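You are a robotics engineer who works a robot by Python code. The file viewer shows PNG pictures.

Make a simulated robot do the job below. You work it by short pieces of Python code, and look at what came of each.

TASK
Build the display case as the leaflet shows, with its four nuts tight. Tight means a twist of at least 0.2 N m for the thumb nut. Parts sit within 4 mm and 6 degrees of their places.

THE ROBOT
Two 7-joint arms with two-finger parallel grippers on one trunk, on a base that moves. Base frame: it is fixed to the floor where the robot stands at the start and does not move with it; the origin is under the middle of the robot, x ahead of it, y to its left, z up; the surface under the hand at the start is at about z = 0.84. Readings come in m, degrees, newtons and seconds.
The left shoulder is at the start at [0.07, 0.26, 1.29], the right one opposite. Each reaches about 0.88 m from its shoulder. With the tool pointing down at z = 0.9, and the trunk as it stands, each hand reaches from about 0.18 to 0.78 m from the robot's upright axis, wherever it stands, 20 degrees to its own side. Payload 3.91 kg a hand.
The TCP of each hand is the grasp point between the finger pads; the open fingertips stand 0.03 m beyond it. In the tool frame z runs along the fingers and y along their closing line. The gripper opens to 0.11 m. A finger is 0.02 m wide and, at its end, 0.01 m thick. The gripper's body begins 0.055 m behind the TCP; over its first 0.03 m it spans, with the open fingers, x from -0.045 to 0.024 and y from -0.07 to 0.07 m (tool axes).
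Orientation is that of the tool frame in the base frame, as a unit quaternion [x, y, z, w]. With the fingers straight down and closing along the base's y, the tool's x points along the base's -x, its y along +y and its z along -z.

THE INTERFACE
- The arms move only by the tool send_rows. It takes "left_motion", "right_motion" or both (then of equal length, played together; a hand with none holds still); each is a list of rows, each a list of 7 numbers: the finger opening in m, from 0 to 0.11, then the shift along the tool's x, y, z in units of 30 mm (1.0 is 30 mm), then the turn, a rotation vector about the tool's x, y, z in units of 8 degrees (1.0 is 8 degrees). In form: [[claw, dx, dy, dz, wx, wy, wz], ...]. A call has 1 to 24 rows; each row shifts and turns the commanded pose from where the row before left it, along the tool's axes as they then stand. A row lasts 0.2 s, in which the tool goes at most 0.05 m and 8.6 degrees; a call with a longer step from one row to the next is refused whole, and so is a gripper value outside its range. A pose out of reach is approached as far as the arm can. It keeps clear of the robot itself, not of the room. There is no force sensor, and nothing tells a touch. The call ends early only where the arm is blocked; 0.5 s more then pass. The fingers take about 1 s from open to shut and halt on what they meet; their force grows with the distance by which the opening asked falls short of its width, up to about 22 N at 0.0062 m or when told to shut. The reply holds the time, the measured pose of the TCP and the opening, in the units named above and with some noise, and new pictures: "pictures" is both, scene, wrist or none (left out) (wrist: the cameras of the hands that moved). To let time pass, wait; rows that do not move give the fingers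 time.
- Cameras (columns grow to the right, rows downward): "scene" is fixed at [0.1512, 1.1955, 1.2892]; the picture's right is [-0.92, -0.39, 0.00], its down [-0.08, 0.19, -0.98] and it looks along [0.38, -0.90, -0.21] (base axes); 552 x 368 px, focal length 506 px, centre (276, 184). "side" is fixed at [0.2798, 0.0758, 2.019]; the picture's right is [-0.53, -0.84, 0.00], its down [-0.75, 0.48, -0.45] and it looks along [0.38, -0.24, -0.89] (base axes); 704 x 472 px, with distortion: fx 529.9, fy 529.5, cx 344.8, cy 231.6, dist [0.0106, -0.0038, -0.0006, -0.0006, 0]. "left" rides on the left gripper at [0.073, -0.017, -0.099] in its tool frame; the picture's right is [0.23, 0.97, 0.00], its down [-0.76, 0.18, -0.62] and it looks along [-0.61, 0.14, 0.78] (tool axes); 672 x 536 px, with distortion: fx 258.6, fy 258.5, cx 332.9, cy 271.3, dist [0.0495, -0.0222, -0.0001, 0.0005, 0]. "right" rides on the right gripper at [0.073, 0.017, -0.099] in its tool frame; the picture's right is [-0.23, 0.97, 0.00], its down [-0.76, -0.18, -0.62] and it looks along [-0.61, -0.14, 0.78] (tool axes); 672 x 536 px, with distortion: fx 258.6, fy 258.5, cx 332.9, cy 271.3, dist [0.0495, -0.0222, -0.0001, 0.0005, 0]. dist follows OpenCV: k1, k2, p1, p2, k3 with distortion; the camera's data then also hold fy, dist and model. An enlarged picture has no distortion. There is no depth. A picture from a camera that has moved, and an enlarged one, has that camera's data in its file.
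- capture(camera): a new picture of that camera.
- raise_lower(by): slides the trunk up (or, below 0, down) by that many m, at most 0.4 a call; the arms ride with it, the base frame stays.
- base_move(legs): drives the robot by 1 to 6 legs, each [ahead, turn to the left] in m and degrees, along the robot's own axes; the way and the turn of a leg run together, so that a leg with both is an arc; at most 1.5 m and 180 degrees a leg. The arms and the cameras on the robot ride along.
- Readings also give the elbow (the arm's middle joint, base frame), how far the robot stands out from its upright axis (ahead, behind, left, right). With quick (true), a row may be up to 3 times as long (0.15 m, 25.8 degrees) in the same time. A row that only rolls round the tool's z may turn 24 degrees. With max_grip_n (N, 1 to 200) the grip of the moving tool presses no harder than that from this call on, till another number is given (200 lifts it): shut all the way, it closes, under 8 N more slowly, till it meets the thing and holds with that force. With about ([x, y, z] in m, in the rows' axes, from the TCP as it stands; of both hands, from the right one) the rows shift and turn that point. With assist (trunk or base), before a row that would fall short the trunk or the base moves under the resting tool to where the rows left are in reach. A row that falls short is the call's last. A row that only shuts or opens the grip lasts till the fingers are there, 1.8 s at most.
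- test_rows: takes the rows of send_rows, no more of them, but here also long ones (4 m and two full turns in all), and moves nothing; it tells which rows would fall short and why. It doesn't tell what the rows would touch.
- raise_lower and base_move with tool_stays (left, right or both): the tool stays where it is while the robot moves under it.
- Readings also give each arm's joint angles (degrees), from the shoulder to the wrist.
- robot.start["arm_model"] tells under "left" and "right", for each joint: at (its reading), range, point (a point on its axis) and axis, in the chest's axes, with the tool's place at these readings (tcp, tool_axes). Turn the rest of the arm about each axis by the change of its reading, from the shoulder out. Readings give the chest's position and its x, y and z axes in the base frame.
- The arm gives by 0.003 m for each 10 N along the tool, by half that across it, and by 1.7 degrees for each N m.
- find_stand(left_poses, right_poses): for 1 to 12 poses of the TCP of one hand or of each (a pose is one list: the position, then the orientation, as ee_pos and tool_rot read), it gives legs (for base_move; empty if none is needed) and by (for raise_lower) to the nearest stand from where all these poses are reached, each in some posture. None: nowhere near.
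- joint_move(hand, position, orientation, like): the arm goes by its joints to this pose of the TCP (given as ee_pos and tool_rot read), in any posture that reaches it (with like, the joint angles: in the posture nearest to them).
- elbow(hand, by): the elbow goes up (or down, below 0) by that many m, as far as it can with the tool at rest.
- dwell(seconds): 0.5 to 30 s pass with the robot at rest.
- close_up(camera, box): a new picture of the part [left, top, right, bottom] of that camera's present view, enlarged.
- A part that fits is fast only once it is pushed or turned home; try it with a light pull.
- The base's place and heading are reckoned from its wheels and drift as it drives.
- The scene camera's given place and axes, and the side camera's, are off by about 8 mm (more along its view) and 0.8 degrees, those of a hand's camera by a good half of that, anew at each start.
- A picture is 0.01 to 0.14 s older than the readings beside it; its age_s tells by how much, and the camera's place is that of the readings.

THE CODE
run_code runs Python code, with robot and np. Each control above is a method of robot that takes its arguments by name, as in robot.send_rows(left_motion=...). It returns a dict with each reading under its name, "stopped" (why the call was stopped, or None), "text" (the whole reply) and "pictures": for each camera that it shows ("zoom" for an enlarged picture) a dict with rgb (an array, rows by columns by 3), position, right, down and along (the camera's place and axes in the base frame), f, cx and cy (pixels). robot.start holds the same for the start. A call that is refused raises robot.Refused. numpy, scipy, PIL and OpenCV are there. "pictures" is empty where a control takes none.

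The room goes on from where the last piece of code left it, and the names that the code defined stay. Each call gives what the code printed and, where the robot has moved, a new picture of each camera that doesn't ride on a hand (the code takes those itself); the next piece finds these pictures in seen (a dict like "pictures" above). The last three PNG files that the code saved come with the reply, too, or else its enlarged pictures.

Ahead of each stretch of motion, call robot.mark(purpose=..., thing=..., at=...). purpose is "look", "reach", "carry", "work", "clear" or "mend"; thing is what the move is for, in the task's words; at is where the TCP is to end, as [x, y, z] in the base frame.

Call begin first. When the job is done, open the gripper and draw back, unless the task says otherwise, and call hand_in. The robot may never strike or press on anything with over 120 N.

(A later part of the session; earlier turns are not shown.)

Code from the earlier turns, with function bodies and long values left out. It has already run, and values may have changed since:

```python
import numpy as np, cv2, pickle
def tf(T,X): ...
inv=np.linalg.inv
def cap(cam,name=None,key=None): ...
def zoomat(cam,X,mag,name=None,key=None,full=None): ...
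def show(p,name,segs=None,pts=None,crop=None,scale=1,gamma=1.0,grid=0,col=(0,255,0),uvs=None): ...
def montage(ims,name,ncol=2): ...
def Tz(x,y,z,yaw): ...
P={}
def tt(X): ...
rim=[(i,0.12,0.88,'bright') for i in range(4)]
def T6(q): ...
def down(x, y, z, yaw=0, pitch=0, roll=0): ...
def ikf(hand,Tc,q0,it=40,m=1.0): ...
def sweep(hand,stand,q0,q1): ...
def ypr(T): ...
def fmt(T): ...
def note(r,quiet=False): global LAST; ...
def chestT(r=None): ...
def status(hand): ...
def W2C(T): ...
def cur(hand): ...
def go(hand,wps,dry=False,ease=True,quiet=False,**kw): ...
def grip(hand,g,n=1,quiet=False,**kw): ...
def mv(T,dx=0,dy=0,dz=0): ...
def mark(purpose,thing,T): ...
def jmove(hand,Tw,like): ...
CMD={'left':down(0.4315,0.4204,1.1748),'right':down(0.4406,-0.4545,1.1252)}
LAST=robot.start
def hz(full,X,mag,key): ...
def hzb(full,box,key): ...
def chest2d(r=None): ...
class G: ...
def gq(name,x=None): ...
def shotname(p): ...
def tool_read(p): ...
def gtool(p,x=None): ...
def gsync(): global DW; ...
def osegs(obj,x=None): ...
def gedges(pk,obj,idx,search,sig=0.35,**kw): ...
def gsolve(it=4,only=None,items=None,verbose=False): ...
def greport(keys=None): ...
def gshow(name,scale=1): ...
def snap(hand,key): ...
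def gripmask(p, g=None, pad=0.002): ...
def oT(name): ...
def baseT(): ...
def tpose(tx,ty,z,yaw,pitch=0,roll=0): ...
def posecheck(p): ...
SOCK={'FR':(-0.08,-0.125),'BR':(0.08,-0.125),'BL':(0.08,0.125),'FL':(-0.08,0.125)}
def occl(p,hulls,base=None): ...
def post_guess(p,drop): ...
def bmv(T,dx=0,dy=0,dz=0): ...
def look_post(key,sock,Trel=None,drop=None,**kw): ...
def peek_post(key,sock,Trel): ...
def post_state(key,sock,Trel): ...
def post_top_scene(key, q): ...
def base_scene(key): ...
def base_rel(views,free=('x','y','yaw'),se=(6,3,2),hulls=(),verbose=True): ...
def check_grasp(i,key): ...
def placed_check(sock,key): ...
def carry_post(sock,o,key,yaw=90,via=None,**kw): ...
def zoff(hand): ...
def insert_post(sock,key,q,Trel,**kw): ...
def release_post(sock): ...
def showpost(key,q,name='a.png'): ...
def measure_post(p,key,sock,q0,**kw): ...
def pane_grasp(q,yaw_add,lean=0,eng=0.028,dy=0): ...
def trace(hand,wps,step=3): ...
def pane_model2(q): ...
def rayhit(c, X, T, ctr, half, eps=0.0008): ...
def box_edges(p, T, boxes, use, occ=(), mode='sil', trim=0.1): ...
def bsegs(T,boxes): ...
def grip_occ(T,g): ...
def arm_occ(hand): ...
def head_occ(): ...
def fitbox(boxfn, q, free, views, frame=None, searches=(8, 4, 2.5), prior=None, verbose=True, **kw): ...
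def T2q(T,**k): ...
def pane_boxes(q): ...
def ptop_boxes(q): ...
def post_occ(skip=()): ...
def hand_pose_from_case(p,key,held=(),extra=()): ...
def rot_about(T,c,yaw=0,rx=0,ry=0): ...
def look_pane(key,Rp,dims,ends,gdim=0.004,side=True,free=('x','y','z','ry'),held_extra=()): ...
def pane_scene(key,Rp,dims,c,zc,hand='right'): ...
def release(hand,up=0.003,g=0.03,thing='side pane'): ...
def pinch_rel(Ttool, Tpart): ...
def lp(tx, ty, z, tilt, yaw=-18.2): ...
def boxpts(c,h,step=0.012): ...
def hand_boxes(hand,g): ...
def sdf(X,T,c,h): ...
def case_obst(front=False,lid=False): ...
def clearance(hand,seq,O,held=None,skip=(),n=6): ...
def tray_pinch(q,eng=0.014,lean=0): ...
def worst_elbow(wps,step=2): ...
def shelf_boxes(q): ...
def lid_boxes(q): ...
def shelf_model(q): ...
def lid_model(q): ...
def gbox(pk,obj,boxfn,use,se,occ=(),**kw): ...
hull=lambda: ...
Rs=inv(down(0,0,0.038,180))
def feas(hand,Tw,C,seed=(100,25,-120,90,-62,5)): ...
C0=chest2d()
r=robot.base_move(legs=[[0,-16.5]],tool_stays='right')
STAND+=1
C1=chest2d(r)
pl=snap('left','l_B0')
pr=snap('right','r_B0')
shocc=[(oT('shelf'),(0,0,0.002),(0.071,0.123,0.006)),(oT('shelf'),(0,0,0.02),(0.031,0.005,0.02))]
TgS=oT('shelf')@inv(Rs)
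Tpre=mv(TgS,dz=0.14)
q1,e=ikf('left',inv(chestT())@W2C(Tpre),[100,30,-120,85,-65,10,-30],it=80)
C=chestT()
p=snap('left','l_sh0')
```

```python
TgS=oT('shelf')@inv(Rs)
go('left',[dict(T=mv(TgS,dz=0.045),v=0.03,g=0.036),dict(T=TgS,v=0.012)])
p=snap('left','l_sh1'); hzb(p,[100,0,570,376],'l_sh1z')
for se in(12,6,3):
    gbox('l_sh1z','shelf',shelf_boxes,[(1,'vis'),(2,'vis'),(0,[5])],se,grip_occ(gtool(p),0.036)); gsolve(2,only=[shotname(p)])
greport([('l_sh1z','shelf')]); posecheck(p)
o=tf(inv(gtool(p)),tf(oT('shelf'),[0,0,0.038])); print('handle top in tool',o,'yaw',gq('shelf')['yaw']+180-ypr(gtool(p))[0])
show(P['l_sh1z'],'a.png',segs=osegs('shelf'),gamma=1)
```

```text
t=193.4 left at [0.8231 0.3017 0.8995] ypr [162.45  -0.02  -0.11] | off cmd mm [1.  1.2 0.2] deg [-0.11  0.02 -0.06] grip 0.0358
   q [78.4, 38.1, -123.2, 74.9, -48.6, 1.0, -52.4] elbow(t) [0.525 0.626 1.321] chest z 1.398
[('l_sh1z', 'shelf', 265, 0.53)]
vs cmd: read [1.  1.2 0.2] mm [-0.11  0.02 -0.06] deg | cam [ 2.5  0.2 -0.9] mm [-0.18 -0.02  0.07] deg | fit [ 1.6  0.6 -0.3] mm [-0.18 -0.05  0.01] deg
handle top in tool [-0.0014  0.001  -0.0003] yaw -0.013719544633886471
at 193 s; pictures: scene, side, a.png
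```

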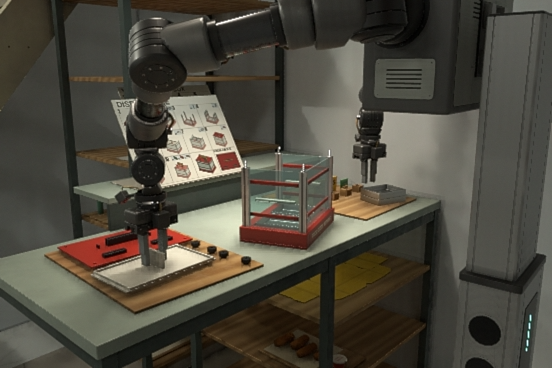

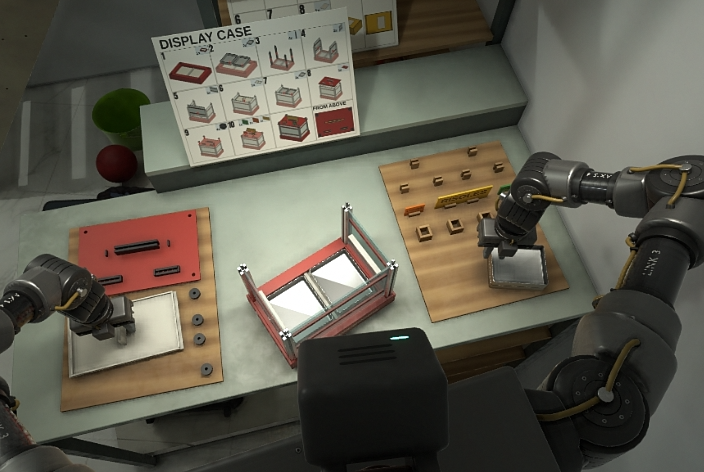

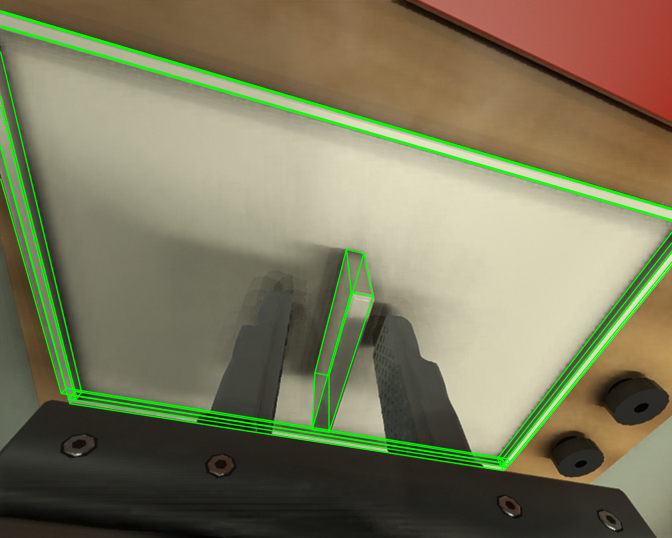

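```python
import inspect
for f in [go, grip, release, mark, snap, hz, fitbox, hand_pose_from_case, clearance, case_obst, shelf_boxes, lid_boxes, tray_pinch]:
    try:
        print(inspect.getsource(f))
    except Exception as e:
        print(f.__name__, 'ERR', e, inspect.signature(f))
status()
```

```text
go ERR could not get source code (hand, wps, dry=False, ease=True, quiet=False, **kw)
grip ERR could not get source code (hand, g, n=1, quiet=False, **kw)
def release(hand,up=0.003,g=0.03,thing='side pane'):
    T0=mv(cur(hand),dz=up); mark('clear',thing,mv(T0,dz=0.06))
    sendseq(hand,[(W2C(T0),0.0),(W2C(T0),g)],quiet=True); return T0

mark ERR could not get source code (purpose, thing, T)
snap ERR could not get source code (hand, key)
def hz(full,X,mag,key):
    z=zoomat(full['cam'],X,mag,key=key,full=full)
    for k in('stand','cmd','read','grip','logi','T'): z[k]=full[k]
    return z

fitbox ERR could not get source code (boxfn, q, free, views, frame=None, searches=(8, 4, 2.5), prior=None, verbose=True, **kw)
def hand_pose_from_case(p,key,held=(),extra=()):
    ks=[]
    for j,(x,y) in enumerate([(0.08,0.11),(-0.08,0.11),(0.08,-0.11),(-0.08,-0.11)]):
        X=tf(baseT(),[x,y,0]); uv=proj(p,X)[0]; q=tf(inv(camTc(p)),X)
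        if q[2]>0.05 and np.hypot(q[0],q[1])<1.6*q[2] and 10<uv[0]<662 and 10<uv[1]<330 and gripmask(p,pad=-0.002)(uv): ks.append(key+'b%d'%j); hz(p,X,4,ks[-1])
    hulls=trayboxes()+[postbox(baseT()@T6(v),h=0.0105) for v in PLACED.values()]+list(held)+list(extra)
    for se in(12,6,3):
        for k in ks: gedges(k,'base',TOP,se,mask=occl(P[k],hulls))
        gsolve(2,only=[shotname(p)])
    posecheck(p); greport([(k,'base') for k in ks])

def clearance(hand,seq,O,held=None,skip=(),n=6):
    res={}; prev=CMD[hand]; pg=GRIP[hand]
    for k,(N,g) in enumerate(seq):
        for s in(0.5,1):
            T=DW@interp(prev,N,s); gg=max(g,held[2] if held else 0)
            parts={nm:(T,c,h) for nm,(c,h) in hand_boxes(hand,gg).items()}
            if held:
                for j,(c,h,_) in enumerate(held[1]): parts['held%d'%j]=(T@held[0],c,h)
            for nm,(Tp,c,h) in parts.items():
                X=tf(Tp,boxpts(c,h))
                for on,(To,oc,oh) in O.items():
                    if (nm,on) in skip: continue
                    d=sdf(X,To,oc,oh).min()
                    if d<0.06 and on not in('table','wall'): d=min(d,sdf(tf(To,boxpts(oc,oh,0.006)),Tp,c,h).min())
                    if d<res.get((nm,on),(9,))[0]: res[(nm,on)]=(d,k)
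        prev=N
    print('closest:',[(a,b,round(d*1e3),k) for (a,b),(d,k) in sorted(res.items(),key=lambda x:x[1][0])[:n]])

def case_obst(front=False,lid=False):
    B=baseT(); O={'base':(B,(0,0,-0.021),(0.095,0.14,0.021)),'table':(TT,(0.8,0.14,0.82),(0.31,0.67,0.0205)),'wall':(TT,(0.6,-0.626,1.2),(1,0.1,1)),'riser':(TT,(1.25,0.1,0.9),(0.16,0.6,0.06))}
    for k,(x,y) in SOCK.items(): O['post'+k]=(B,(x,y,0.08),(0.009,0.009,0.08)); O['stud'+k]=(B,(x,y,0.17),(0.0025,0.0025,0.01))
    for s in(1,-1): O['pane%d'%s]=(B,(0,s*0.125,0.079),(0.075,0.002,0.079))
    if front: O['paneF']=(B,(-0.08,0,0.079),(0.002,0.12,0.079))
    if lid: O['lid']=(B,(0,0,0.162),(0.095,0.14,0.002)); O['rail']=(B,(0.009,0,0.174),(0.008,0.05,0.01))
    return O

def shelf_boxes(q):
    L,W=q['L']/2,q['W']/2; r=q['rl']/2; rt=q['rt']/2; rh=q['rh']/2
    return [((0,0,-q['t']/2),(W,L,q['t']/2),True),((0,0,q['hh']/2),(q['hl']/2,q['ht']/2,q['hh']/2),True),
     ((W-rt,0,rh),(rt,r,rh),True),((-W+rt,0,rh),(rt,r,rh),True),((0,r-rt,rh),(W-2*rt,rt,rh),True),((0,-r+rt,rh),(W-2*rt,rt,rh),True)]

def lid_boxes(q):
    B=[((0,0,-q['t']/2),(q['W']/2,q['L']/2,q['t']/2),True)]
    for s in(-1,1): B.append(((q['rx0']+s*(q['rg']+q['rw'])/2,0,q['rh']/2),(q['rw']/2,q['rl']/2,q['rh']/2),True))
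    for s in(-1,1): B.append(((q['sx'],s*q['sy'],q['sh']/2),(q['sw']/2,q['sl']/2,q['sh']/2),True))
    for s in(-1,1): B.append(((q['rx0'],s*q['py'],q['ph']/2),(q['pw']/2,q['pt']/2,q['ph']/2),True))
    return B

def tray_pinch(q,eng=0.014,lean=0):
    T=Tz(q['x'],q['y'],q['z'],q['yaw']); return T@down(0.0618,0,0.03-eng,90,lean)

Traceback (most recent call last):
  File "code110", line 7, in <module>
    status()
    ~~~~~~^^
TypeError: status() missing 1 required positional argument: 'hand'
at 193 s; pictures: none, as the robot has not moved
```

View /workdir/lib4.py

```text
     1	
     2	_AM={}
     3	for h in AM:
     4	    m=AM[h]; ax=np.array(m['axis'],float); ax/=np.linalg.norm(ax,axis=1)[:,None]
     5	    K=np.array([[[0,-a[2],a[1]],[a[2],0,-a[0]],[-a[1],a[0],0]] for a in ax])
     6	    E=np.eye(4); U,_,Vt=np.linalg.svd(np.array(m['tool_axes']).T); E[:3,:3]=U@Vt; E[:3,3]=m['tcp']
     7	    _AM[h]=(ax,np.array(m['point'],float),K,K@K,np.array(m['at'],float),E,*np.array(m['range'],float).T)
     8	def fkJ(hand,q):
     9	    ax,pt,K,K2,at,E,lo,hi=_AM[hand]; th=np.radians(np.array(q)-at)
    10	    Rs=np.eye(3)+np.sin(th)[:,None,None]*K+(1-np.cos(th))[:,None,None]*K2
    11	    R=np.eye(3); t=np.zeros(3); A=np.empty((7,3)); Pp=np.empty((7,3))
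    12	    for i in range(7):
    13	        A[i]=R@ax[i]; Pp[i]=R@pt[i]+t
    14	        R=R@Rs[i]; t=Pp[i]-R@pt[i]
    15	    T=np.eye(4); T[:3,:3]=R@E[:3,:3]; T[:3,3]=R@E[:3,3]+t
    16	    d=T[:3,3]-Pp
    17	    J=np.vstack([A[:,1]*d[:,2]-A[:,2]*d[:,1],A[:,2]*d[:,0]-A[:,0]*d[:,2],A[:,0]*d[:,1]-A[:,1]*d[:,0],A.T])
    18	    return T,J,Pp
    19	def rv(R): return cv2.Rodrigues(np.ascontiguousarray(R))[0].ravel()
    20	W6=np.array([1,1,1,.3,.3,.3])
    21	def ikf(hand,Tc,q0,it=40,m=1.0):
    22	    lo,hi=_AM[hand][6]+m,_AM[hand][7]-m; q=np.clip(np.array(q0,float),lo,hi)
    23	    for k in range(it):
    24	        T,J,_=fkJ(hand,q); e=np.r_[Tc[:3,3]-T[:3,3],rv(Tc[:3,:3]@T[:3,:3].T)]*W6; n=np.linalg.norm(e)
    25	        if n<2e-5: break
    26	        J=J*W6[:,None]; free=np.ones(7,bool)
    27	        for _ in range(3):
    28	            Jf=J*free; dq=np.degrees(Jf.T@np.linalg.solve(Jf@Jf.T+(1e-5+0.01*n*n)*np.eye(6),e))
    29	            bad=((q<=lo)&(dq<0))|((q>=hi)&(dq>0))
    30	            if not bad.any(): break
    31	            free&=~bad
    32	        q=np.clip(q+dq*min(1,20/max(np.abs(dq).max(),1e-9)),lo,hi)
    33	    return q,n
    34	def selfmotion(hand,Tc,q,step=4,m=1.0):
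    35	    lo,hi=_AM[hand][6]+m,_AM[hand][7]-m; out=[q]
    36	    for sg in(1,-1):
    37	        qq=q.copy(); prev=None
    38	        for k in range(70):
    39	            v=np.linalg.svd(fkJ(hand,qq)[1])[2][-1]
    40	            if prev is None: v=v*np.sign(v[np.argmax(np.abs(v))])*sg
    41	            elif v@prev<0: v=-v
    42	            prev=v; qn=qq+v*step
    43	            if (qn<lo).any() or (qn>hi).any(): break
    44	            qq,e=ikf(hand,Tc,qn,m=m)
    45	            if e>1e-3: break
    46	            out=out+[qq] if sg==1 else [qq]+out
    47	    return np.array(out)
    48	
```

View /workdir/lib5.py

```text
     1	
     2	from scipy.spatial.transform import Slerp
     3	def ypr(T):
     4	    R=T[:3,:3]@Rot.from_euler('y',180,degrees=True).as_matrix().T
     5	    y,p,r=Rot.from_matrix(R).as_euler('ZYX',degrees=True); return np.array([y,-p,-r])
     6	def fmt(T): return '%s ypr %s'%(np.round(T[:3,3],4),ypr(T).round(2))
     7	def interp(A,B,s):
     8	    N=np.eye(4); N[:3,:3]=A[:3,:3]@Rot.from_rotvec(rv(A[:3,:3].T@B[:3,:3])*s).as_matrix(); N[:3,3]=A[:3,3]+(B[:3,3]-A[:3,3])*s; return N
     9	def dist6(A,B): return np.linalg.norm(B[:3,3]-A[:3,3]),np.degrees(np.linalg.norm(rv(A[:3,:3].T@B[:3,:3])))
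    10	def plan(A,g0,wps,ease=True):
    11	    # wps: list of dict(T,g=opening at its end,v=m per row,b=blend radius at its end). Gives poses and openings per row.
    12	    pts=[A]+[w['T'] for w in wps]; gs=[g0]
    13	    for w in wps: gs.append(w.get('g',gs[-1]))
    14	    D=[]; n=len(wps)
    15	    def frac(i,b):
    16	        L=dist6(pts[i],pts[i+1])[0]; return min(0.5,b/max(L,1e-6)) if b>0 else 0
    17	    for i,w in enumerate(wps):
    18	        s0=frac(i,wps[i-1].get('b',0)) if i>0 else 0; s1=1-frac(i,w.get('b',0)) if i<n-1 else 1
    19	        v=w.get('v',0.04)
    20	        for s in np.linspace(s0,s1,30): D.append((interp(pts[i],pts[i+1],s),gs[i]+(gs[i+1]-gs[i])*s,v))
    21	        if i<n-1 and w.get('b',0)>0:
    22	            f=frac(i+1,w['b']); a=interp(pts[i],pts[i+1],s1); c=interp(pts[i+1],pts[i+2],f); v2=wps[i+1].get('v',0.04)
    23	            ga=gs[i]+(gs[i+1]-gs[i])*s1; gc=gs[i+1]+(gs[i+2]-gs[i+1])*f
    24	            for s in np.linspace(0,1,20)[1:-1]: D.append((interp(interp(a,pts[i+1],s),interp(pts[i+1],c,s),s),ga+(gc-ga)*s,v+(v2-v)*s))
    25	    t=[0]
    26	    for a,b in zip(D[:-1],D[1:]):
    27	        d,an=dist6(a[0],b[0]); t.append(t[-1]+max(d/b[2],an/(7.8*min(1,b[2]/0.03)),1e-9))
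    28	    t=np.array(t); Tt=t[-1]; N=max(1,int(np.ceil(Tt+(1.0 if ease and Tt>1.5 else 0)-1e-6)))
    29	    w=np.ones(N)
    30	    if ease and N>=3: w[0]=w[-1]=0.5
    31	    ts=np.cumsum(w)/w.sum()*Tt; out=[]
    32	    for x in ts:
    33	        k=min(max(np.searchsorted(t,x),1),len(t)-1); s=min(max((x-t[k-1])/(t[k]-t[k-1]),0),1)
    34	        out.append((interp(D[k-1][0],D[k][0],s),D[k-1][1]+(D[k][1]-D[k-1][1])*s))
    35	    out[-1]=(pts[-1],gs[-1])
    36	    return out
    37	def to_rows(A,seq):
    38	    rows=[]; cur=A
    39	    for N,g in seq:
    40	        Dl=inv(cur)@N; rows.append([float(min(max(g,0),0.11))]+[float(v) for v in np.r_[Dl[:3,3]/0.03,np.degrees(rv(Dl[:3,:3]))/8]]); cur=N
    41	    return rows
    42	def note(r,quiet=False):
    43	    global LAST
    44	    if 'right_ee_pos' in r:
    45	        LAST=r; LOG.append({k:v for k,v in r.items() if k not in('pictures','text')}|{'cmd':{h:CMD[h].copy() for h in CMD},'stand':STAND})
    46	    if r.get('stopped'): print('STOPPED:',r['stopped'])
    47	def chestT(r=None):
    48	    r=r or LAST; T=np.eye(4); U,_,Vt=np.linalg.svd(np.array(r['chest axes'],float).T); T[:3,:3]=U@Vt; T[:3,3]=r['chest position']; return T
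    49	def status(hand):
    50	    M=poseof(LAST,hand); e=err6(M,CMD[hand])
    51	    print('t=%.1f'%LAST['time'],hand,'at',fmt(DW@M),'| off cmd mm',(e[:3]*1e3).round(1),'deg',np.degrees(e[3:]).round(2),'grip',LAST[hand+'_grip_width'])
    52	    print('   q',LAST[hand+'_joint angles'],'elbow(t)',tt(tf(DW,LAST[hand+'_elbow'])).round(3),'chest z',LAST['chest position'][2])
    53	def simulate(hand,seq,verbose=True):
    54	    q=np.array(LAST[hand+'_joint angles'],float); Ci=inv(chestT()); worst=0; ety=[]; Q=[]
    55	    for N,g in seq:
    56	        q,e=ikf(hand,Ci@N,q,m=3); worst=max(worst,e); ety.append(tt(tf(DW@inv(Ci),fkJ(hand,q)[2][3]))[1]); Q.append(q)
    57	    if verbose: print('sim: rows',len(seq),'worst',round(worst,4),'end q',q.round(0),'min elbow ty %.3f'%min(ety))
    58	    return worst
    59	def W2C(T): return inv(DW)@T
    60	def cur(hand): return DW@CMD[hand]
    61	def mkseq(hand,wps,ease=True):
    62	    wps=[dict(w,T=W2C(w['T'])) for w in wps]
    63	    return plan(CMD[hand],GRIP[hand],wps,ease)
    64	def sendseq(hand,seq,quiet=False,**kw):
    65	    n=len(seq); k=int(np.ceil(n/24)); sz=int(np.ceil(n/k))
    66	    for i in range(0,n,sz):
    67	        part=seq[i:i+sz]; rows=to_rows(CMD[hand],part)
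    68	        r=robot.send_rows(**{hand+'_motion':rows},**kw)
    69	        CMD[hand]=part[-1][0]; GRIP[hand]=part[-1][1]; note(r)
    70	        if r.get('stopped'): print(r['text']); status(hand); raise RuntimeError('stopped')
    71	    if not quiet: status(hand)
    72	    return r
    73	def go(hand,wps,dry=False,ease=True,quiet=False,**kw):
    74	    seq=mkseq(hand,wps,ease)
    75	    if dry:
    76	        simulate(hand,seq); 
    77	        if dry=='test':
    78	            sub=seq if len(seq)<=24 else [seq[i] for i in np.linspace(0,len(seq)-1,24).round().astype(int)]
    79	            print(robot.test_rows(**{hand+'_motion':to_rows(CMD[hand],sub)})['text'])
    80	        return seq
    81	    return sendseq(hand,seq,quiet,**kw)
    82	def grip(hand,g,n=1,quiet=False,**kw): return sendseq(hand,[(CMD[hand],g)]*n,quiet,**kw)
    83	def mv(T,dx=0,dy=0,dz=0):
    84	    N=T.copy(); N[:3,3]+=[dx,dy,dz]; return N
    85	def mark(purpose,thing,T): robot.mark(purpose=purpose,thing=thing,at=[round(float(v),3) for v in (W2C(T)[:3,3] if np.ndim(T)==2 else T)])
    86	def quat(T): return [float(v) for v in Rot.from_matrix(T[:3,:3]).as_quat()]
    87	def jmove(hand,Tw,like):
    88	    T=W2C(Tw); r=robot.joint_move(hand=hand,position=[float(v) for v in T[:3,3]],orientation=quat(T),like=[float(v) for v in like])
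    89	    CMD[hand]=T; note(r); status(hand); return r
    90	
```

View /workdir/lib6.py

```text
     1	
     2	class G:  # joint fit
     3	    x={}; prior={}; items={}
     4	def gadd(name,vals,sig=None,keys=None,mean=None):
     5	    keys=keys or [str(i) for i in range(len(vals))]
     6	    for i,k in enumerate(keys):
     7	        G.x[name+'.'+k]=float(vals[i])
     8	        if sig is not None and sig[i] is not None: G.prior[name+'.'+k]=(float(vals[i] if mean is None else mean[i]),sig[i])
     9	def gvec(name,x,n=6): return np.array([x['%s.%d'%(name,i)] for i in range(n)])
    10	def gnames(name): return [k for k in G.x if k.startswith(name+'.')]
    11	def gq(name,x=None):
    12	    x=x or G.x; n=len(name)+1; return {k[n:]:x[k] for k in OBJ[name][1]}
    13	OBJ={}
    14	def gobj(name,model,q,sig):
    15	    keys=list(q); gadd(name,[q[k] for k in keys],[sig.get(k,1e-7) for k in keys],keys); OBJ[name]=(model,[name+'.'+k for k in keys],[name+'.'+k for k in keys if k in sig])
    16	def shotname(p): return 'n_%s%s'%(p['cam'],p['logi'])
    17	def tool_read(p):
    18	    if 'tool0' not in p: p['tool0']=interp(camT(p)@inv(NOM[p['cam']]),p['read'],0.4)
    19	    return p['tool0']
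    20	def Dmat(st,x):
    21	    if st==0: return np.eye(4)
    22	    d=gvec('D%d'%st,x,3); return Tz(0.6,-0.1,0,0)@Tz(d[0],d[1],0,np.degrees(d[2]))@Tz(-0.6,0.1,0,0)
    23	def gtool(p,x=None):
    24	    x=x or G.x; return Dmat(p['stand'],x)@tool_read(p)@se3(gvec(shotname(p),x))
    25	def gcam(p,x):
    26	    c=p['cam']
    27	    if c in('side','scene'): return camT(p)@se3(gvec('cal_'+c,x))
    28	    return gtool(p,x)@NOM[c]@se3(gvec('cal_'+c,x))
    29	def pdeps(p):
    30	    c=p['cam']; d=gnames('cal_'+c)
    31	    if c in('left','right'):
    32	        if shotname(p)+'.0' not in G.x: gadd(shotname(p),np.zeros(6),[0.0004]*3+[0.0017]*3)
    33	        if p['stand']>0 and 'D%d.0'%p['stand'] not in G.x:
    34	            prev=gvec('D%d'%(p['stand']-1),G.x,3) if 'D%d.0'%(p['stand']-1) in G.x else np.zeros(3)
    35	            gadd('D%d'%p['stand'],prev,[0.01,0.01,0.02])
    36	        d+=gnames(shotname(p))+(gnames('D%d'%p['stand']) if p['stand']>0 else [])
    37	    return d
    38	def gsync():
    39	    global DW
    40	    for c in CAL: CAL[c]=gvec('cal_'+c,G.x)
    41	    for k,p in P.items():
    42	        if p['cam'] in('left','right') and 'logi' in p:
    43	            pdeps(p); p['T']=gtool(p)@NOM[p['cam']]
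    44	    if 'D%d.0'%STAND in G.x: DW=Dmat(STAND,G.x)
    45	def osegs(obj,x=None): return OBJ[obj][0](gq(obj,x))
    46	def gedges(pk,obj,idx,search,sig=0.35,**kw):
    47	    p=P[pk]; deps=pdeps(p); E=find_edges(p,osegs(obj),idx,search,**kw)
    48	    if len(E)==0: G.items.pop((pk,obj),None); return E
    49	    j=E[:,0].astype(int); w=np.sqrt(2/np.maximum(np.bincount(j)[j],2))/sig
    50	    def f(x):
    51	        S=osegs(obj,x); A=np.array([s[0] for s in S]); B=np.array([s[1] for s in S]); T=gcam(p,x)
    52	        return ((proj_raw(p,A[j]+(B[j]-A[j])*E[:,1:2],T[:3,:3],T[:3,3])-E[:,2:4])*E[:,4:6]).sum(1)
    53	    G.items[(pk,obj)]=dict(f=f,w=w,deps=deps+OBJ[obj][2],c=max(search/4,0.7),idx=idx,kw=kw,E=E,sig=sig); return E
    54	def gpoint(pk,name,uv,sig=1.0):
    55	    p=P[pk]; deps=pdeps(p); uv=np.array(uv,float)
    56	    def f(x):
    57	        T=gcam(p,x); return proj_raw(p,gvec(name,x,3),T[:3,:3],T[:3,3])[0]-uv
    58	    G.items[(pk,name)]=dict(f=f,w=np.ones(2)/sig,deps=deps+gnames(name),c=2.5*sig)
    59	def gsolve(it=4,only=None,items=None,verbose=False):
    60	    I=[G.items[k] for k in (items or G.items)]
    61	    names=sorted({d for i in I for d in i['deps'] if only is None or any(d.startswith(o) for o in only)}); ix={n:i for i,n in enumerate(names)}; N=len(names)
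    62	    I=[i for i in I if any(d in ix for d in i['deps'])]
    63	    for t in range(it):
    64	        H=np.eye(N)*1e-6; b=np.zeros(N)
    65	        for i in I:
    66	            r=i['f'](G.x); w=i['w']/np.sqrt(1+(r/i['c'])**2); ds=[d for d in i['deps'] if d in ix]; J=np.empty((len(r),len(ds)))
    67	            for k,d in enumerate(ds):
    68	                v=G.x[d]; G.x[d]=v+1e-6; J[:,k]=(i['f'](G.x)-r)/1e-6; G.x[d]=v
    69	            J*=w[:,None]; id_=[ix[d] for d in ds]; H[np.ix_(id_,id_)]+=J.T@J; b[id_]+=J.T@(r*w)
    70	        for n in names:
    71	            if n in G.prior: m,s=G.prior[n]; H[ix[n],ix[n]]+=1/s**2; b[ix[n]]+=(G.x[n]-m)/s**2
    72	        dx=-np.linalg.solve(H,b)
    73	        for n in names: G.x[n]+=dx[ix[n]]
    74	    G.cov=np.linalg.inv(H); G.ix=ix; G.sd=dict(zip(names,np.sqrt(np.diag(G.cov)))); gsync()
    75	def grefind(search,keys=None):
    76	    for k in list(keys or G.items):
    77	        i=G.items.get(k)
    78	        if i and 'idx' in i: gedges(k[0],k[1],i['idx'],search,i['sig'],**i['kw'])
    79	def greport(keys=None):
    80	    print([(k[0],k[1],len(G.items[k]['w']),round(float(np.median(np.abs(G.items[k]['f'](G.x)))),2)) for k in (keys or G.items) if k in G.items and 'idx' in G.items[k]])
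    81	def gshow(name,scale=1):
    82	    print(name,' '.join('%s=%.4f(%.4f)'%(k.split('.')[1],G.x[k]*scale,G.sd[k]*scale) for k in gnames(name) if k in G.sd))
    83	def snap(hand,key):
    84	    p=cap(hand,key=key); p['stand']=STAND; p['cmd']=CMD[hand].copy(); p['read']=poseof(LAST,hand); p['grip']=LAST[hand+'_grip_width']; p['logi']=len(LOG)-1
    85	    pdeps(p); p['T']=gtool(p)@NOM[hand]; return p
    86	def gripmask(p,g=None,pad=0.002):
    87	    # true where the gripper does not hide the view
    88	    g=p['grip'] if g is None else g; T=p['T']@inv(NOM[p['cam']]); H,W=p['rgb'].shape[:2]; M=np.zeros((H,W),np.uint8); Tc=camTc(p)
    89	    boxes=[((0,s*(g/2+0.005),0.016),(0.0105+pad,0.005+pad,0.015+pad)) for s in(1,-1)]+[((0,s*(g/2+0.01),-0.025),(0.0115+pad,0.0105+pad,0.031)) for s in(1,-1)]+[((-0.01,0,-0.07),(0.035+pad,0.07+pad,0.016+pad))]
    90	    for c,h in boxes:
    91	        X=np.concatenate([np.linspace(a,b,8) for a,b in tsegs(T,boxsegs(c,h))]); q=(X-Tc[:3,3])@Tc[:3,:3]
    92	        ok=(q[:,2]>0.01)&(np.hypot(q[:,0],q[:,1])<1.7*q[:,2])
    93	        uv=np.clip(proj(p,X[ok]),-2e4,2e4); cv2.fillConvexPoly(M,cv2.convexHull(uv.astype(np.int32)),1)
    94	    return lambda uv: M[int(uv[1]),int(uv[0])]==0
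    95	
```

```python
import types
names=['go','grip','mark','snap','mkseq','sendseq','jmove','drive','note','status','zoff','trace','simulate','worst_elbow','feas','ikf','chestT','bpose','tpose','mv','tmv','bmv','rot_about','cur','rel','fmt','ypr','oT','gq','osegs','posecheck','gtool','pinch_rel','occl','hull','tray_model','trayboxes','postbox','hand_boxes','W2C','fkJ','tt']
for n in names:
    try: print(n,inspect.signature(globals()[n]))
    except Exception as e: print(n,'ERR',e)
status('left'); status('right')
print({k:(v if not isinstance(v,dict) else '..') for k,v in LAST.items() if k not in('text','pictures')})
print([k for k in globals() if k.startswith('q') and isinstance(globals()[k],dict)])
```

```text
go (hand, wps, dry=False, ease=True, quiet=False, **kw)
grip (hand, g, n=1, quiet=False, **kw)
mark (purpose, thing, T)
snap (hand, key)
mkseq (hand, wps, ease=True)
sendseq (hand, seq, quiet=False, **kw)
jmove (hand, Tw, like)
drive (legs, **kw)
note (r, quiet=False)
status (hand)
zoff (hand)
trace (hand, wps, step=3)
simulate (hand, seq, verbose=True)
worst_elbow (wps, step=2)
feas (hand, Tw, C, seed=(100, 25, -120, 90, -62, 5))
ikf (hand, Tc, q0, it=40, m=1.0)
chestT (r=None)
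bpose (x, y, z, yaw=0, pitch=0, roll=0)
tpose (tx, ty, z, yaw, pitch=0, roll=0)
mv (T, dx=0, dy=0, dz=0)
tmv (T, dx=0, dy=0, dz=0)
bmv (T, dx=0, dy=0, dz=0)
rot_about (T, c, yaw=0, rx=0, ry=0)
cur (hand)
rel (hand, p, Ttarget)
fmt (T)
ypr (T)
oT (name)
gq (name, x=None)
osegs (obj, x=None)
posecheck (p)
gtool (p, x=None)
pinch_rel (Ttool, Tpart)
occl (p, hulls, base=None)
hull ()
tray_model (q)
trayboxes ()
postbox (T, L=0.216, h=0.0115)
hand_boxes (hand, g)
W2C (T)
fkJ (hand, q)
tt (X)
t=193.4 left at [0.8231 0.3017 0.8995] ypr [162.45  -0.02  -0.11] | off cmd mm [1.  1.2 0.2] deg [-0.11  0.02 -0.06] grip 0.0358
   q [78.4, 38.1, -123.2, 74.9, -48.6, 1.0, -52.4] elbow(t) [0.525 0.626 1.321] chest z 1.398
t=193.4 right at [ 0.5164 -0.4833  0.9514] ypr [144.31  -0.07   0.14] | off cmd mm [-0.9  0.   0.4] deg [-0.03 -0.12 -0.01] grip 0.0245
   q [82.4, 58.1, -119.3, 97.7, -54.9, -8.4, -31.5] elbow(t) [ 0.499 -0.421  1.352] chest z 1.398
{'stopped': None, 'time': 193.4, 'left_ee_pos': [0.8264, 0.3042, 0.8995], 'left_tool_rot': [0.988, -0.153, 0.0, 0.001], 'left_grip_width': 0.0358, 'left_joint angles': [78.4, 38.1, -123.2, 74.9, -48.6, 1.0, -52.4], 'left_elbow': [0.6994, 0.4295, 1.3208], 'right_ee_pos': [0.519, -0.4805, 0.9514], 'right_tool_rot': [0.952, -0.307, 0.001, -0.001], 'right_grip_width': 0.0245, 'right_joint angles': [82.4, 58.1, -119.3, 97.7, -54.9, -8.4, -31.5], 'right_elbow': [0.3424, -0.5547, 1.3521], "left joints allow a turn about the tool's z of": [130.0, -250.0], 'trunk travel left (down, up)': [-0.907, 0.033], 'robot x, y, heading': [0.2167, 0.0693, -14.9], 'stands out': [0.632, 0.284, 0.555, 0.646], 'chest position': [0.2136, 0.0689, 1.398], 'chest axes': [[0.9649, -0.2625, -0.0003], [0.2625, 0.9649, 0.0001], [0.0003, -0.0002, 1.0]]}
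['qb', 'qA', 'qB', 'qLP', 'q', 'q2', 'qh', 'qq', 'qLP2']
at 193 s; pictures: none, as the robot has not moved
```

```python
p=P['l_sh1']; print(gq('shelf')); print(fmt(Rs), fmt(inv(Rs)))
print([k for k in P if 'sh' in k][-12:])
a=show(p,None); s=cap('side',key='side_now'); b=show(s,None); c=show(cap('scene',key='scene_now'),None)
montage([a,b,c],'a.png')
T0=cur('left'); Tover=baseT()@Tz(0,0,0.2,0)@inv(Rs); print(fmt(T0),fmt(Tover), tt(T0[:3,3]), tt(Tover[:3,3]))
```

```text
{'x': np.float64(0.8220456806763046), 'y': np.float64(0.3004888092072016), 'z': np.float64(0.8613043724828073), 'yaw': np.float64(-17.492944137937144), 'L': np.float64(0.2419110648798735), 'W': np.float64(0.13839616136995678), 't': np.float64(0.00414509050220953), 'rl': np.float64(0.2285823339627867), 'rt': 0.003, 'rh': np.float64(0.0057042736262836475), 'hl': np.float64(0.05898428558757826), 'ht': np.float64(0.006754146866832249), 'hh': np.float64(0.03725408677143478)}
[ 0.    -0.     0.038] ypr [180.  -0.  -0.] [0.    0.    0.038] ypr [180.  -0.  -0.]
['s_shelf', 'c_shelf', 'l_sh0', 'l_sh0z', 'l_sh1', 'l_sh1z']
[0.822  0.3005 0.8993] ypr [162.51  -0.    -0.  ] [ 0.6561 -0.1093  1.1233] ypr [-177.97   -0.     -0.  ] [0.6842 0.5458 0.8993] [0.6569 0.1045 1.1233]
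at 193 s; pictures: a.png
```

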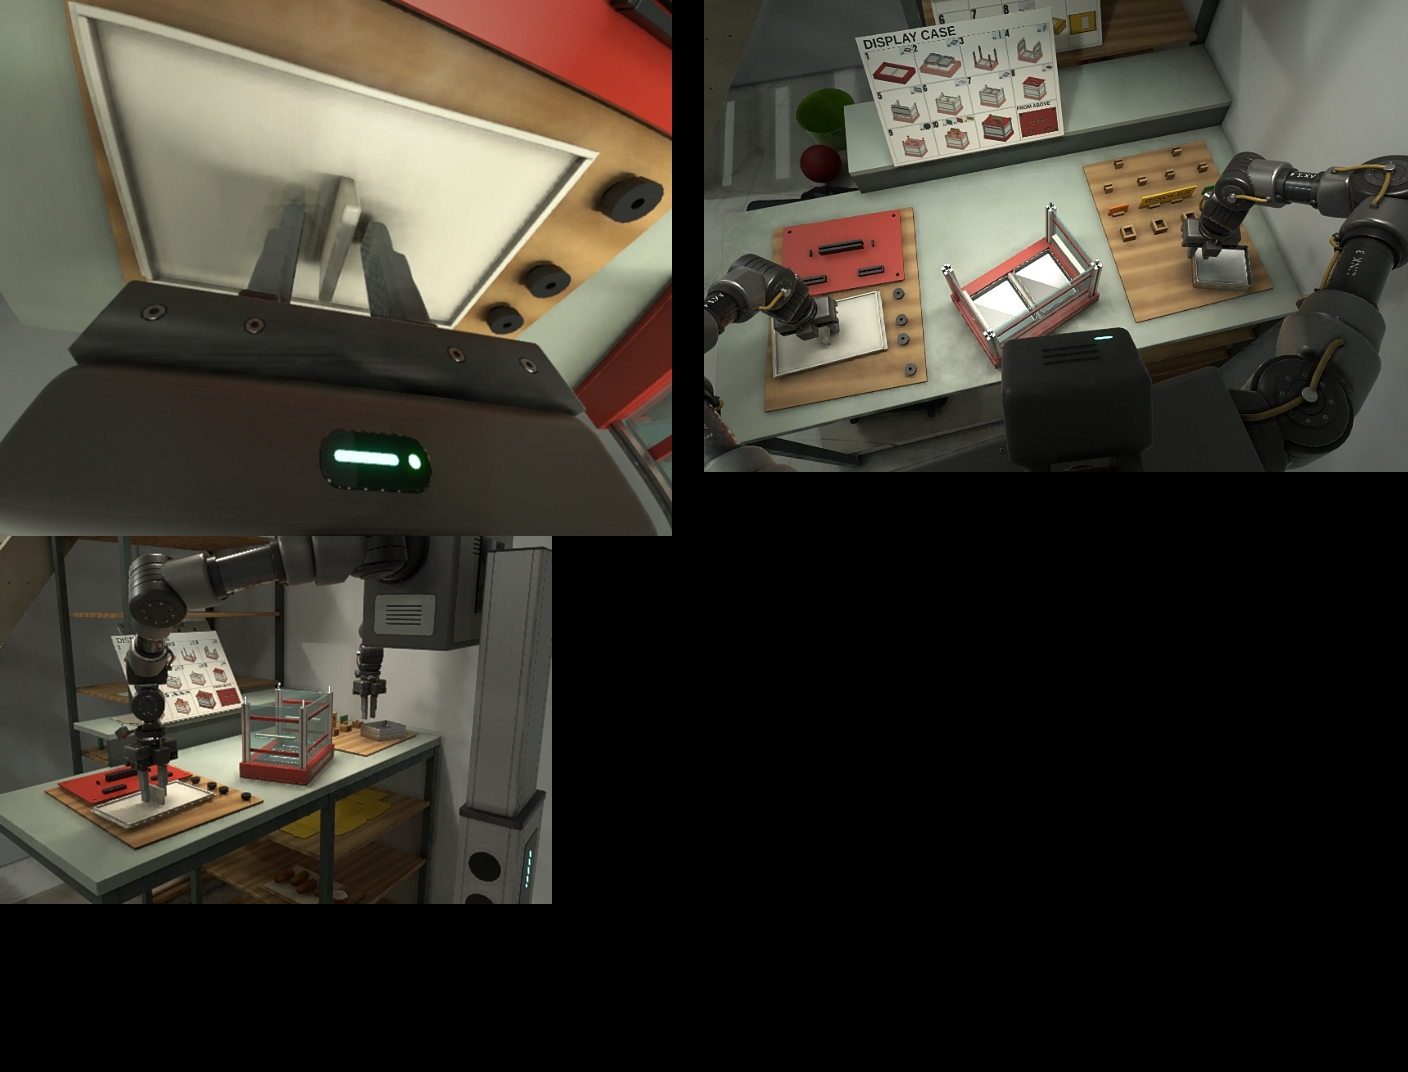

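```python
mark('reach','shelf',cur('left'))
grip('left',0.0)
p=snap('left','l_sh2'); z=hzb(p,[40,0,640,400],'l_sh2z')
print(fmt(gtool(p)))
qs=dict(gq('shelf'),rx=0,ry=0)
occ=grip_occ(gtool(p),p['grip'])
qs2,E=fitbox(shelf_boxes,qs,['x','y','z','yaw','rx','ry'],[('l_sh2z',[(1,'vis'),(2,'vis'),(3,'vis'),(4,'vis'),(5,'vis'),0],occ)],prior={'rx':1,'ry':1,'z':0.002})
print(fmt(inv(gtool(p))@T6(qs2)), fmt(inv(T6(qs2))@gtool(p)))
show(z,'a.png',segs=bsegs(T6(qs2),shelf_boxes(qs2)),scale=1.5)
```

```text
t=194.2 left at [0.8232 0.3014 0.8995] ypr [162.45  -0.    -0.  ] | off cmd mm [1.1 0.9 0.2] deg [-0.   -0.   -0.06] grip 0.0079
   q [78.4, 38.1, -123.2, 74.8, -48.7, 0.9, -52.4] elbow(t) [0.525 0.626 1.321] chest z 1.398
[0.824  0.3008 0.8988] ypr [162.53  -0.05  -0.08]
{'x': 0.8226, 'y': 0.3019, 'z': 0.861, 'yaw': -17.5022, 'rx': -0.0592, 'ry': 0.2329}
   [('l_sh2z', 539, 0.38)]
[-0.0017 -0.0006  0.0378] ypr [-179.97   -0.29    0.02] [ 0.0015 -0.0006  0.0378] ypr [-179.97   -0.29   -0.02]
at 194 s; pictures: scene, side, a.png
```

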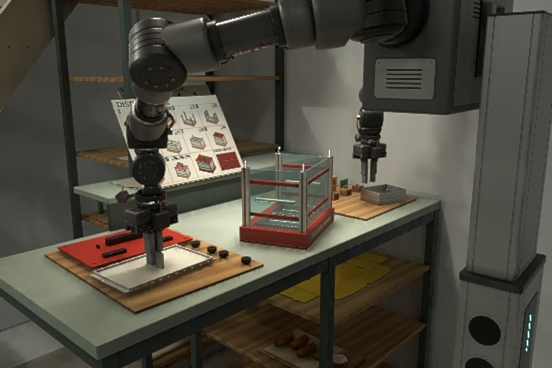

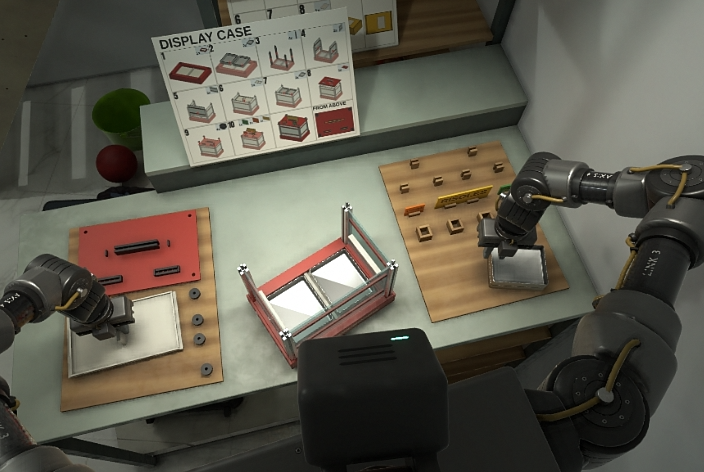

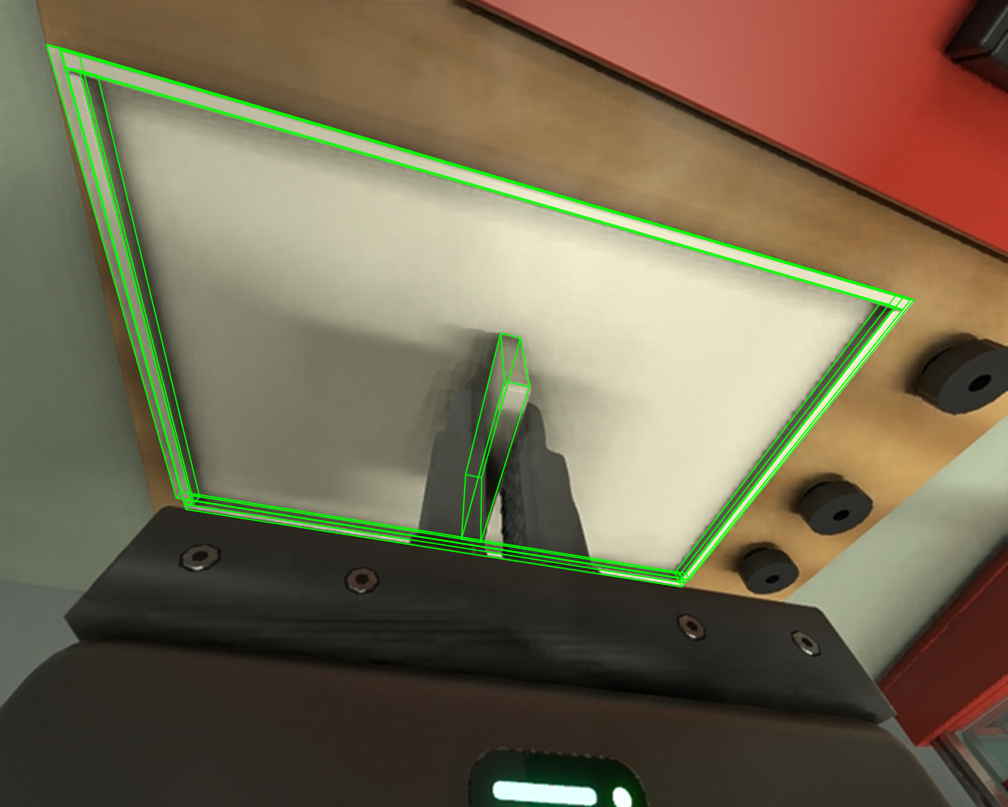

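```python
z2=hz(p,tf(T6(qs2),[0,0,0.025]),4,'l_sh2h')
a=show(z2,None,gamma=0.7); b=show(z2,None,segs=bsegs(T6(qs2),shelf_boxes(qs2)[1:2]),gamma=0.7); montage([a,b],'a.png')
```

```text
at 194 s; pictures: a.png
```

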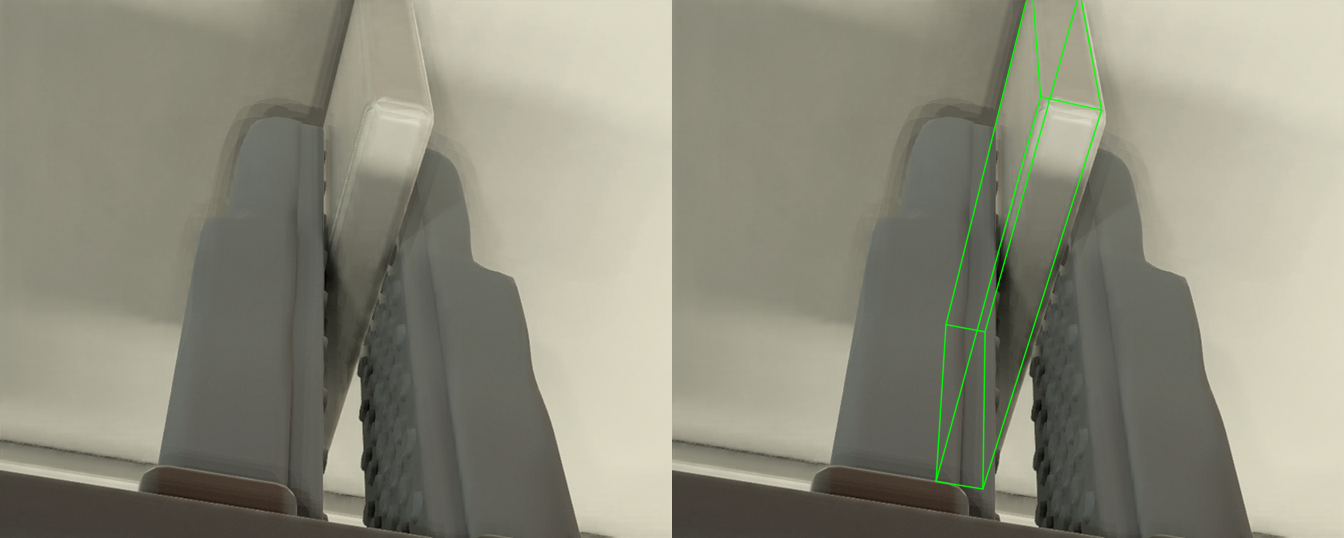

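```python
Rs2=inv(down(0.0015,-0.0003,0.0378,180))
T0=cur('left'); Thov=baseT()@Tz(0,0,0.170,0)@inv(Rs2)
Tv=tpose(0.68,0.44,1.135,168)
wps=[dict(T=mv(T0,dz=0.05),v=0.02,b=0.03),dict(T=Tv,v=0.04,b=0.08),dict(T=mv(Thov,dz=0.048),v=0.035,b=0.02),dict(T=Thov,v=0.012)]
seq=go('left',wps,dry='test')
clearance('left',seq,case_obst(front=True),held=(Rs2,shelf_boxes(qs2),0.008))
```

```text
sim: rows 23 worst 0.0 end q [  95.   -9. -107.   83.  -73.    7.   20.] min elbow ty 0.326
every row is in reach
closest: [('held0', 'postFR', 6, 22), ('held0', 'postFL', 6, 22), ('held0', 'postBL', 6, 22), ('held0', 'postBR', 6, 22), ('held0', 'pane1', 8, 22), ('held0', 'pane-1', 8, 22)]
at 194 s; pictures: scene, side
```

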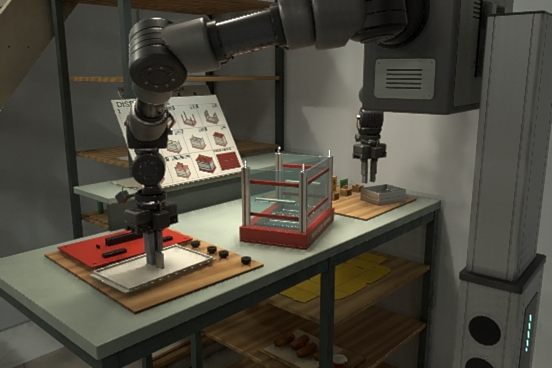

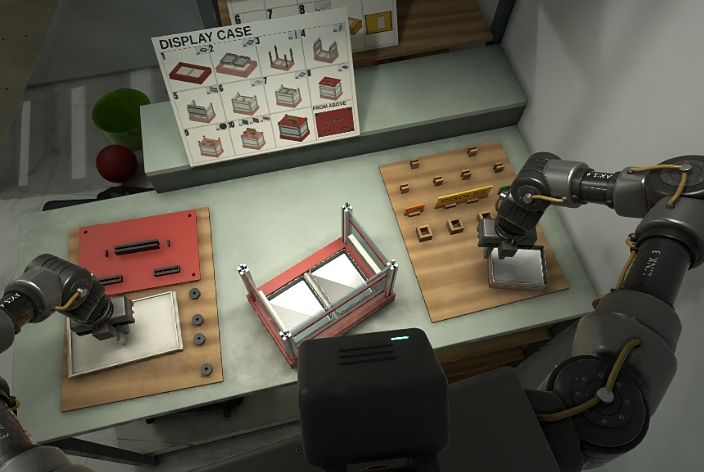

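```python
Thov=baseT()@Tz(0,0,0.172,0)@inv(Rs2); wps[-1]['T']=Thov
mark('carry','shelf',baseT()@Tz(0,0,0.082,0)@inv(Rs2))
go('left',wps)
p=snap('left','l_sh3')
Tsh=gtool(p)@Rs2; print(fmt(inv(baseT())@Tsh))
segs=bsegs(Tsh,shelf_boxes(qs2))
for k,(x,y) in SOCK.items(): segs+=bsegs(baseT()@Tz(x,y,0.16,0),ptop_boxes({}))
z=hzb(p,[40,0,640,420],'l_sh3z')
show(z,'a.png',segs=segs,scale=2)
```

```text
t=199.1 left at [ 0.6587 -0.11    1.0947] ypr [-178.11   -0.11   -0.23] | off cmd mm [ 1.  -0.4 -0.4] deg [-0.23 -0.12 -0.14] grip 0.0079
   q [98.8, -9.4, -111.2, 85.1, -67.8, 10.5, 22.0] elbow(t) [0.603 0.325 1.441] chest z 1.3951
[ 0.0009 -0.0002  0.1721] ypr [179.86  -0.04 179.77]
at 199 s; pictures: scene, side, a.png
```

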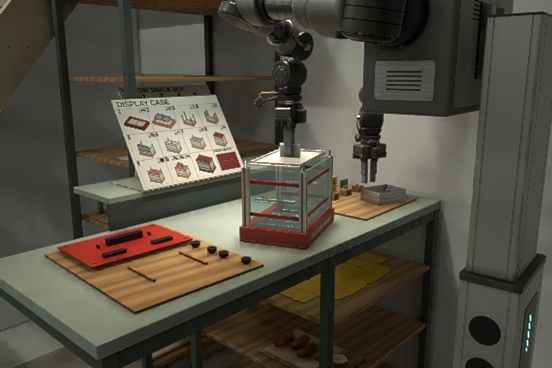

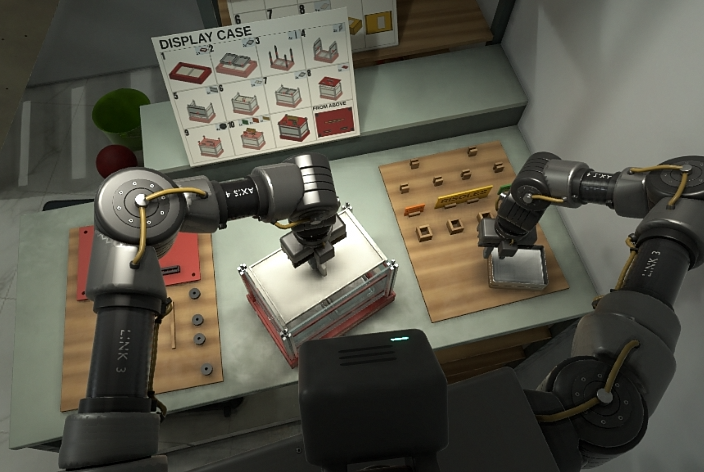

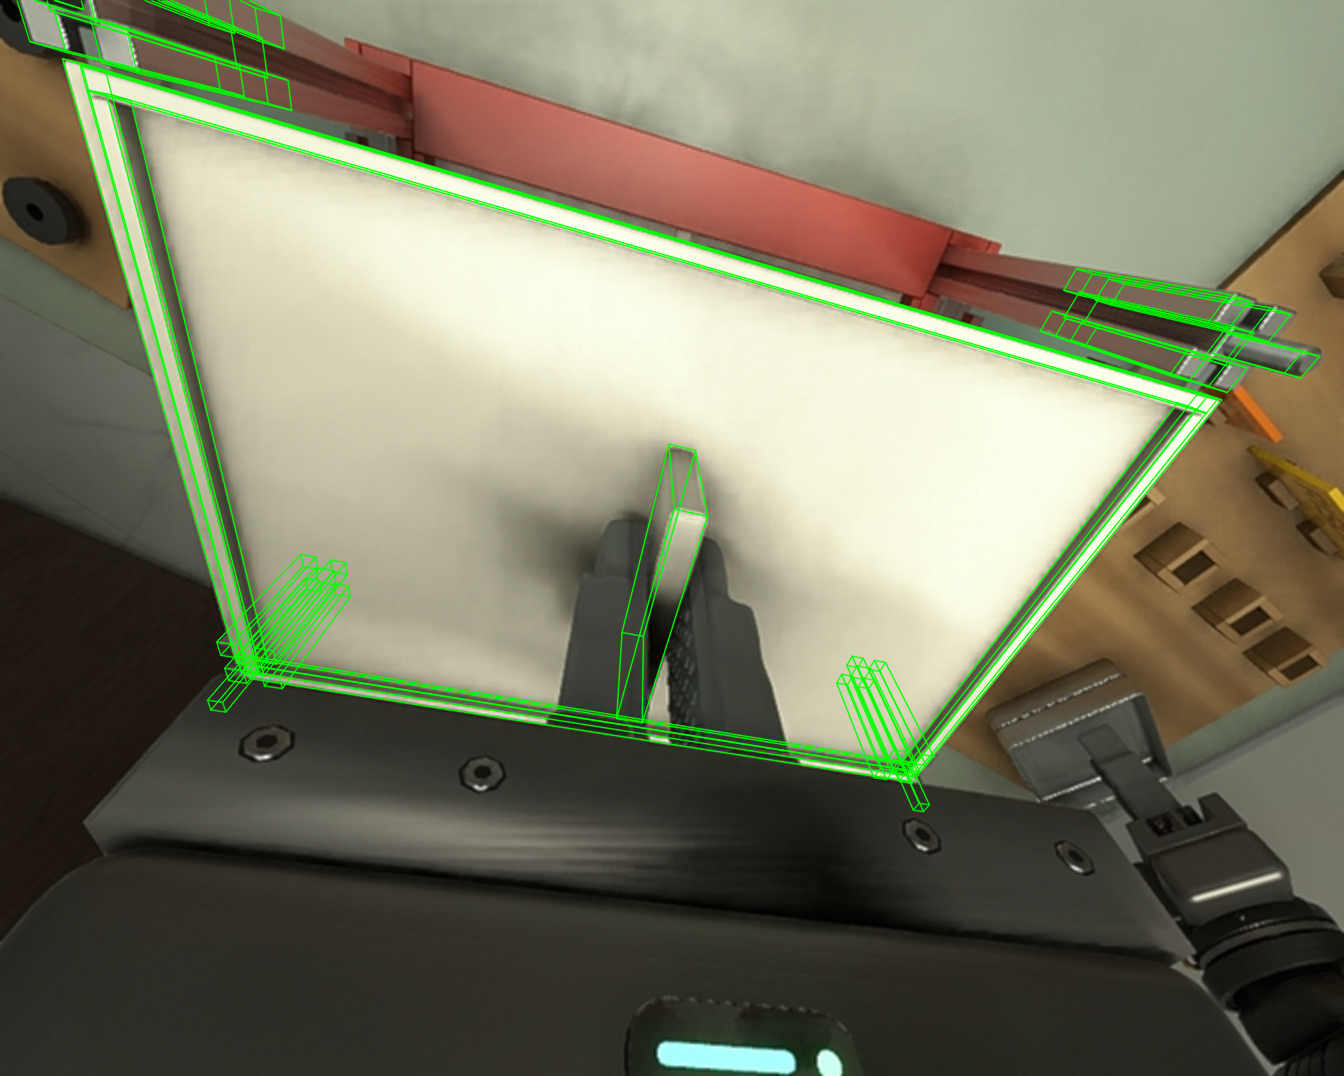

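```python
B=baseT(); Tsh=gtool(p)@Rs2
zs=[hz(p,tf(B,[0.072,s*0.118,0.165]),4,'l_sh3c%d'%i) for i,s in enumerate((1,-1))]
occ=grip_occ(gtool(p),p['grip'])
use=[(2,'vis'),(3,'vis'),(4,'vis'),(5,'vis'),0]
q0=T2q(inv(B)@Tsh,**{k:v for k,v in qs2.items() if k not in('x','y','z','yaw','rx','ry')})
qh,_=fitbox(shelf_boxes,q0,['x','y','z','yaw','rx','ry'],[('l_sh3z',use+[(1,'vis')],occ),('l_sh3c0',use,occ),('l_sh3c1',use,occ)],frame=B,prior={'rx':1,'ry':1,'z':0.002})
socc=[(B@T6(qh),c,np.array(h)+0.001) for c,h,_ in shelf_boxes(qh)]
ims=[]
for i,s in enumerate((1,-1)):
    qp,_=fitbox(ptop_boxes,dict(x=0.08,y=s*0.125,z=0.16,yaw=0,rx=0,ry=0),['x','y'],[('l_sh3c%d'%i,[(0,'vis'),(1,'vis'),(2,'vis'),(3,'vis'),5],socc)],frame=B,searches=(6,4,2.5))
    ims.append(show(zs[i],None,segs=bsegs(B@T6(qh),shelf_boxes(qh))+bsegs(B@T6(qp),ptop_boxes({}))))
for i,(x,y) in enumerate([(-0.072,0.118),(-0.072,-0.118),(0.072,0.118),(0.072,-0.118)]):
    z=zoomat('side',tf(B,[x,y,0.165]),6,key='s_sh3c%d'%i)
    ims.append(show(z,None,crop=(200,130,500,340),scale=2.2,segs=bsegs(B@T6(qh),shelf_boxes(qh)[:1])))
montage(ims,'a.png')
```

```text
{'x': 0.0007, 'y': -0.0005, 'z': 0.1723, 'yaw': -0.1938, 'rx': -0.0883, 'ry': 0.0901}
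   [('l_sh3z', 555, 0.32), ('l_sh3c0', 83, 0.58), ('l_sh3c1', 78, 0.74)]
{'x': 0.0803, 'y': 0.1245}
   [('l_sh3c0', 144, 0.79)]
{'x': 0.0805, 'y': -0.1264}
   [('l_sh3c1', 284, 0.94)]
at 199 s; pictures: a.png
```

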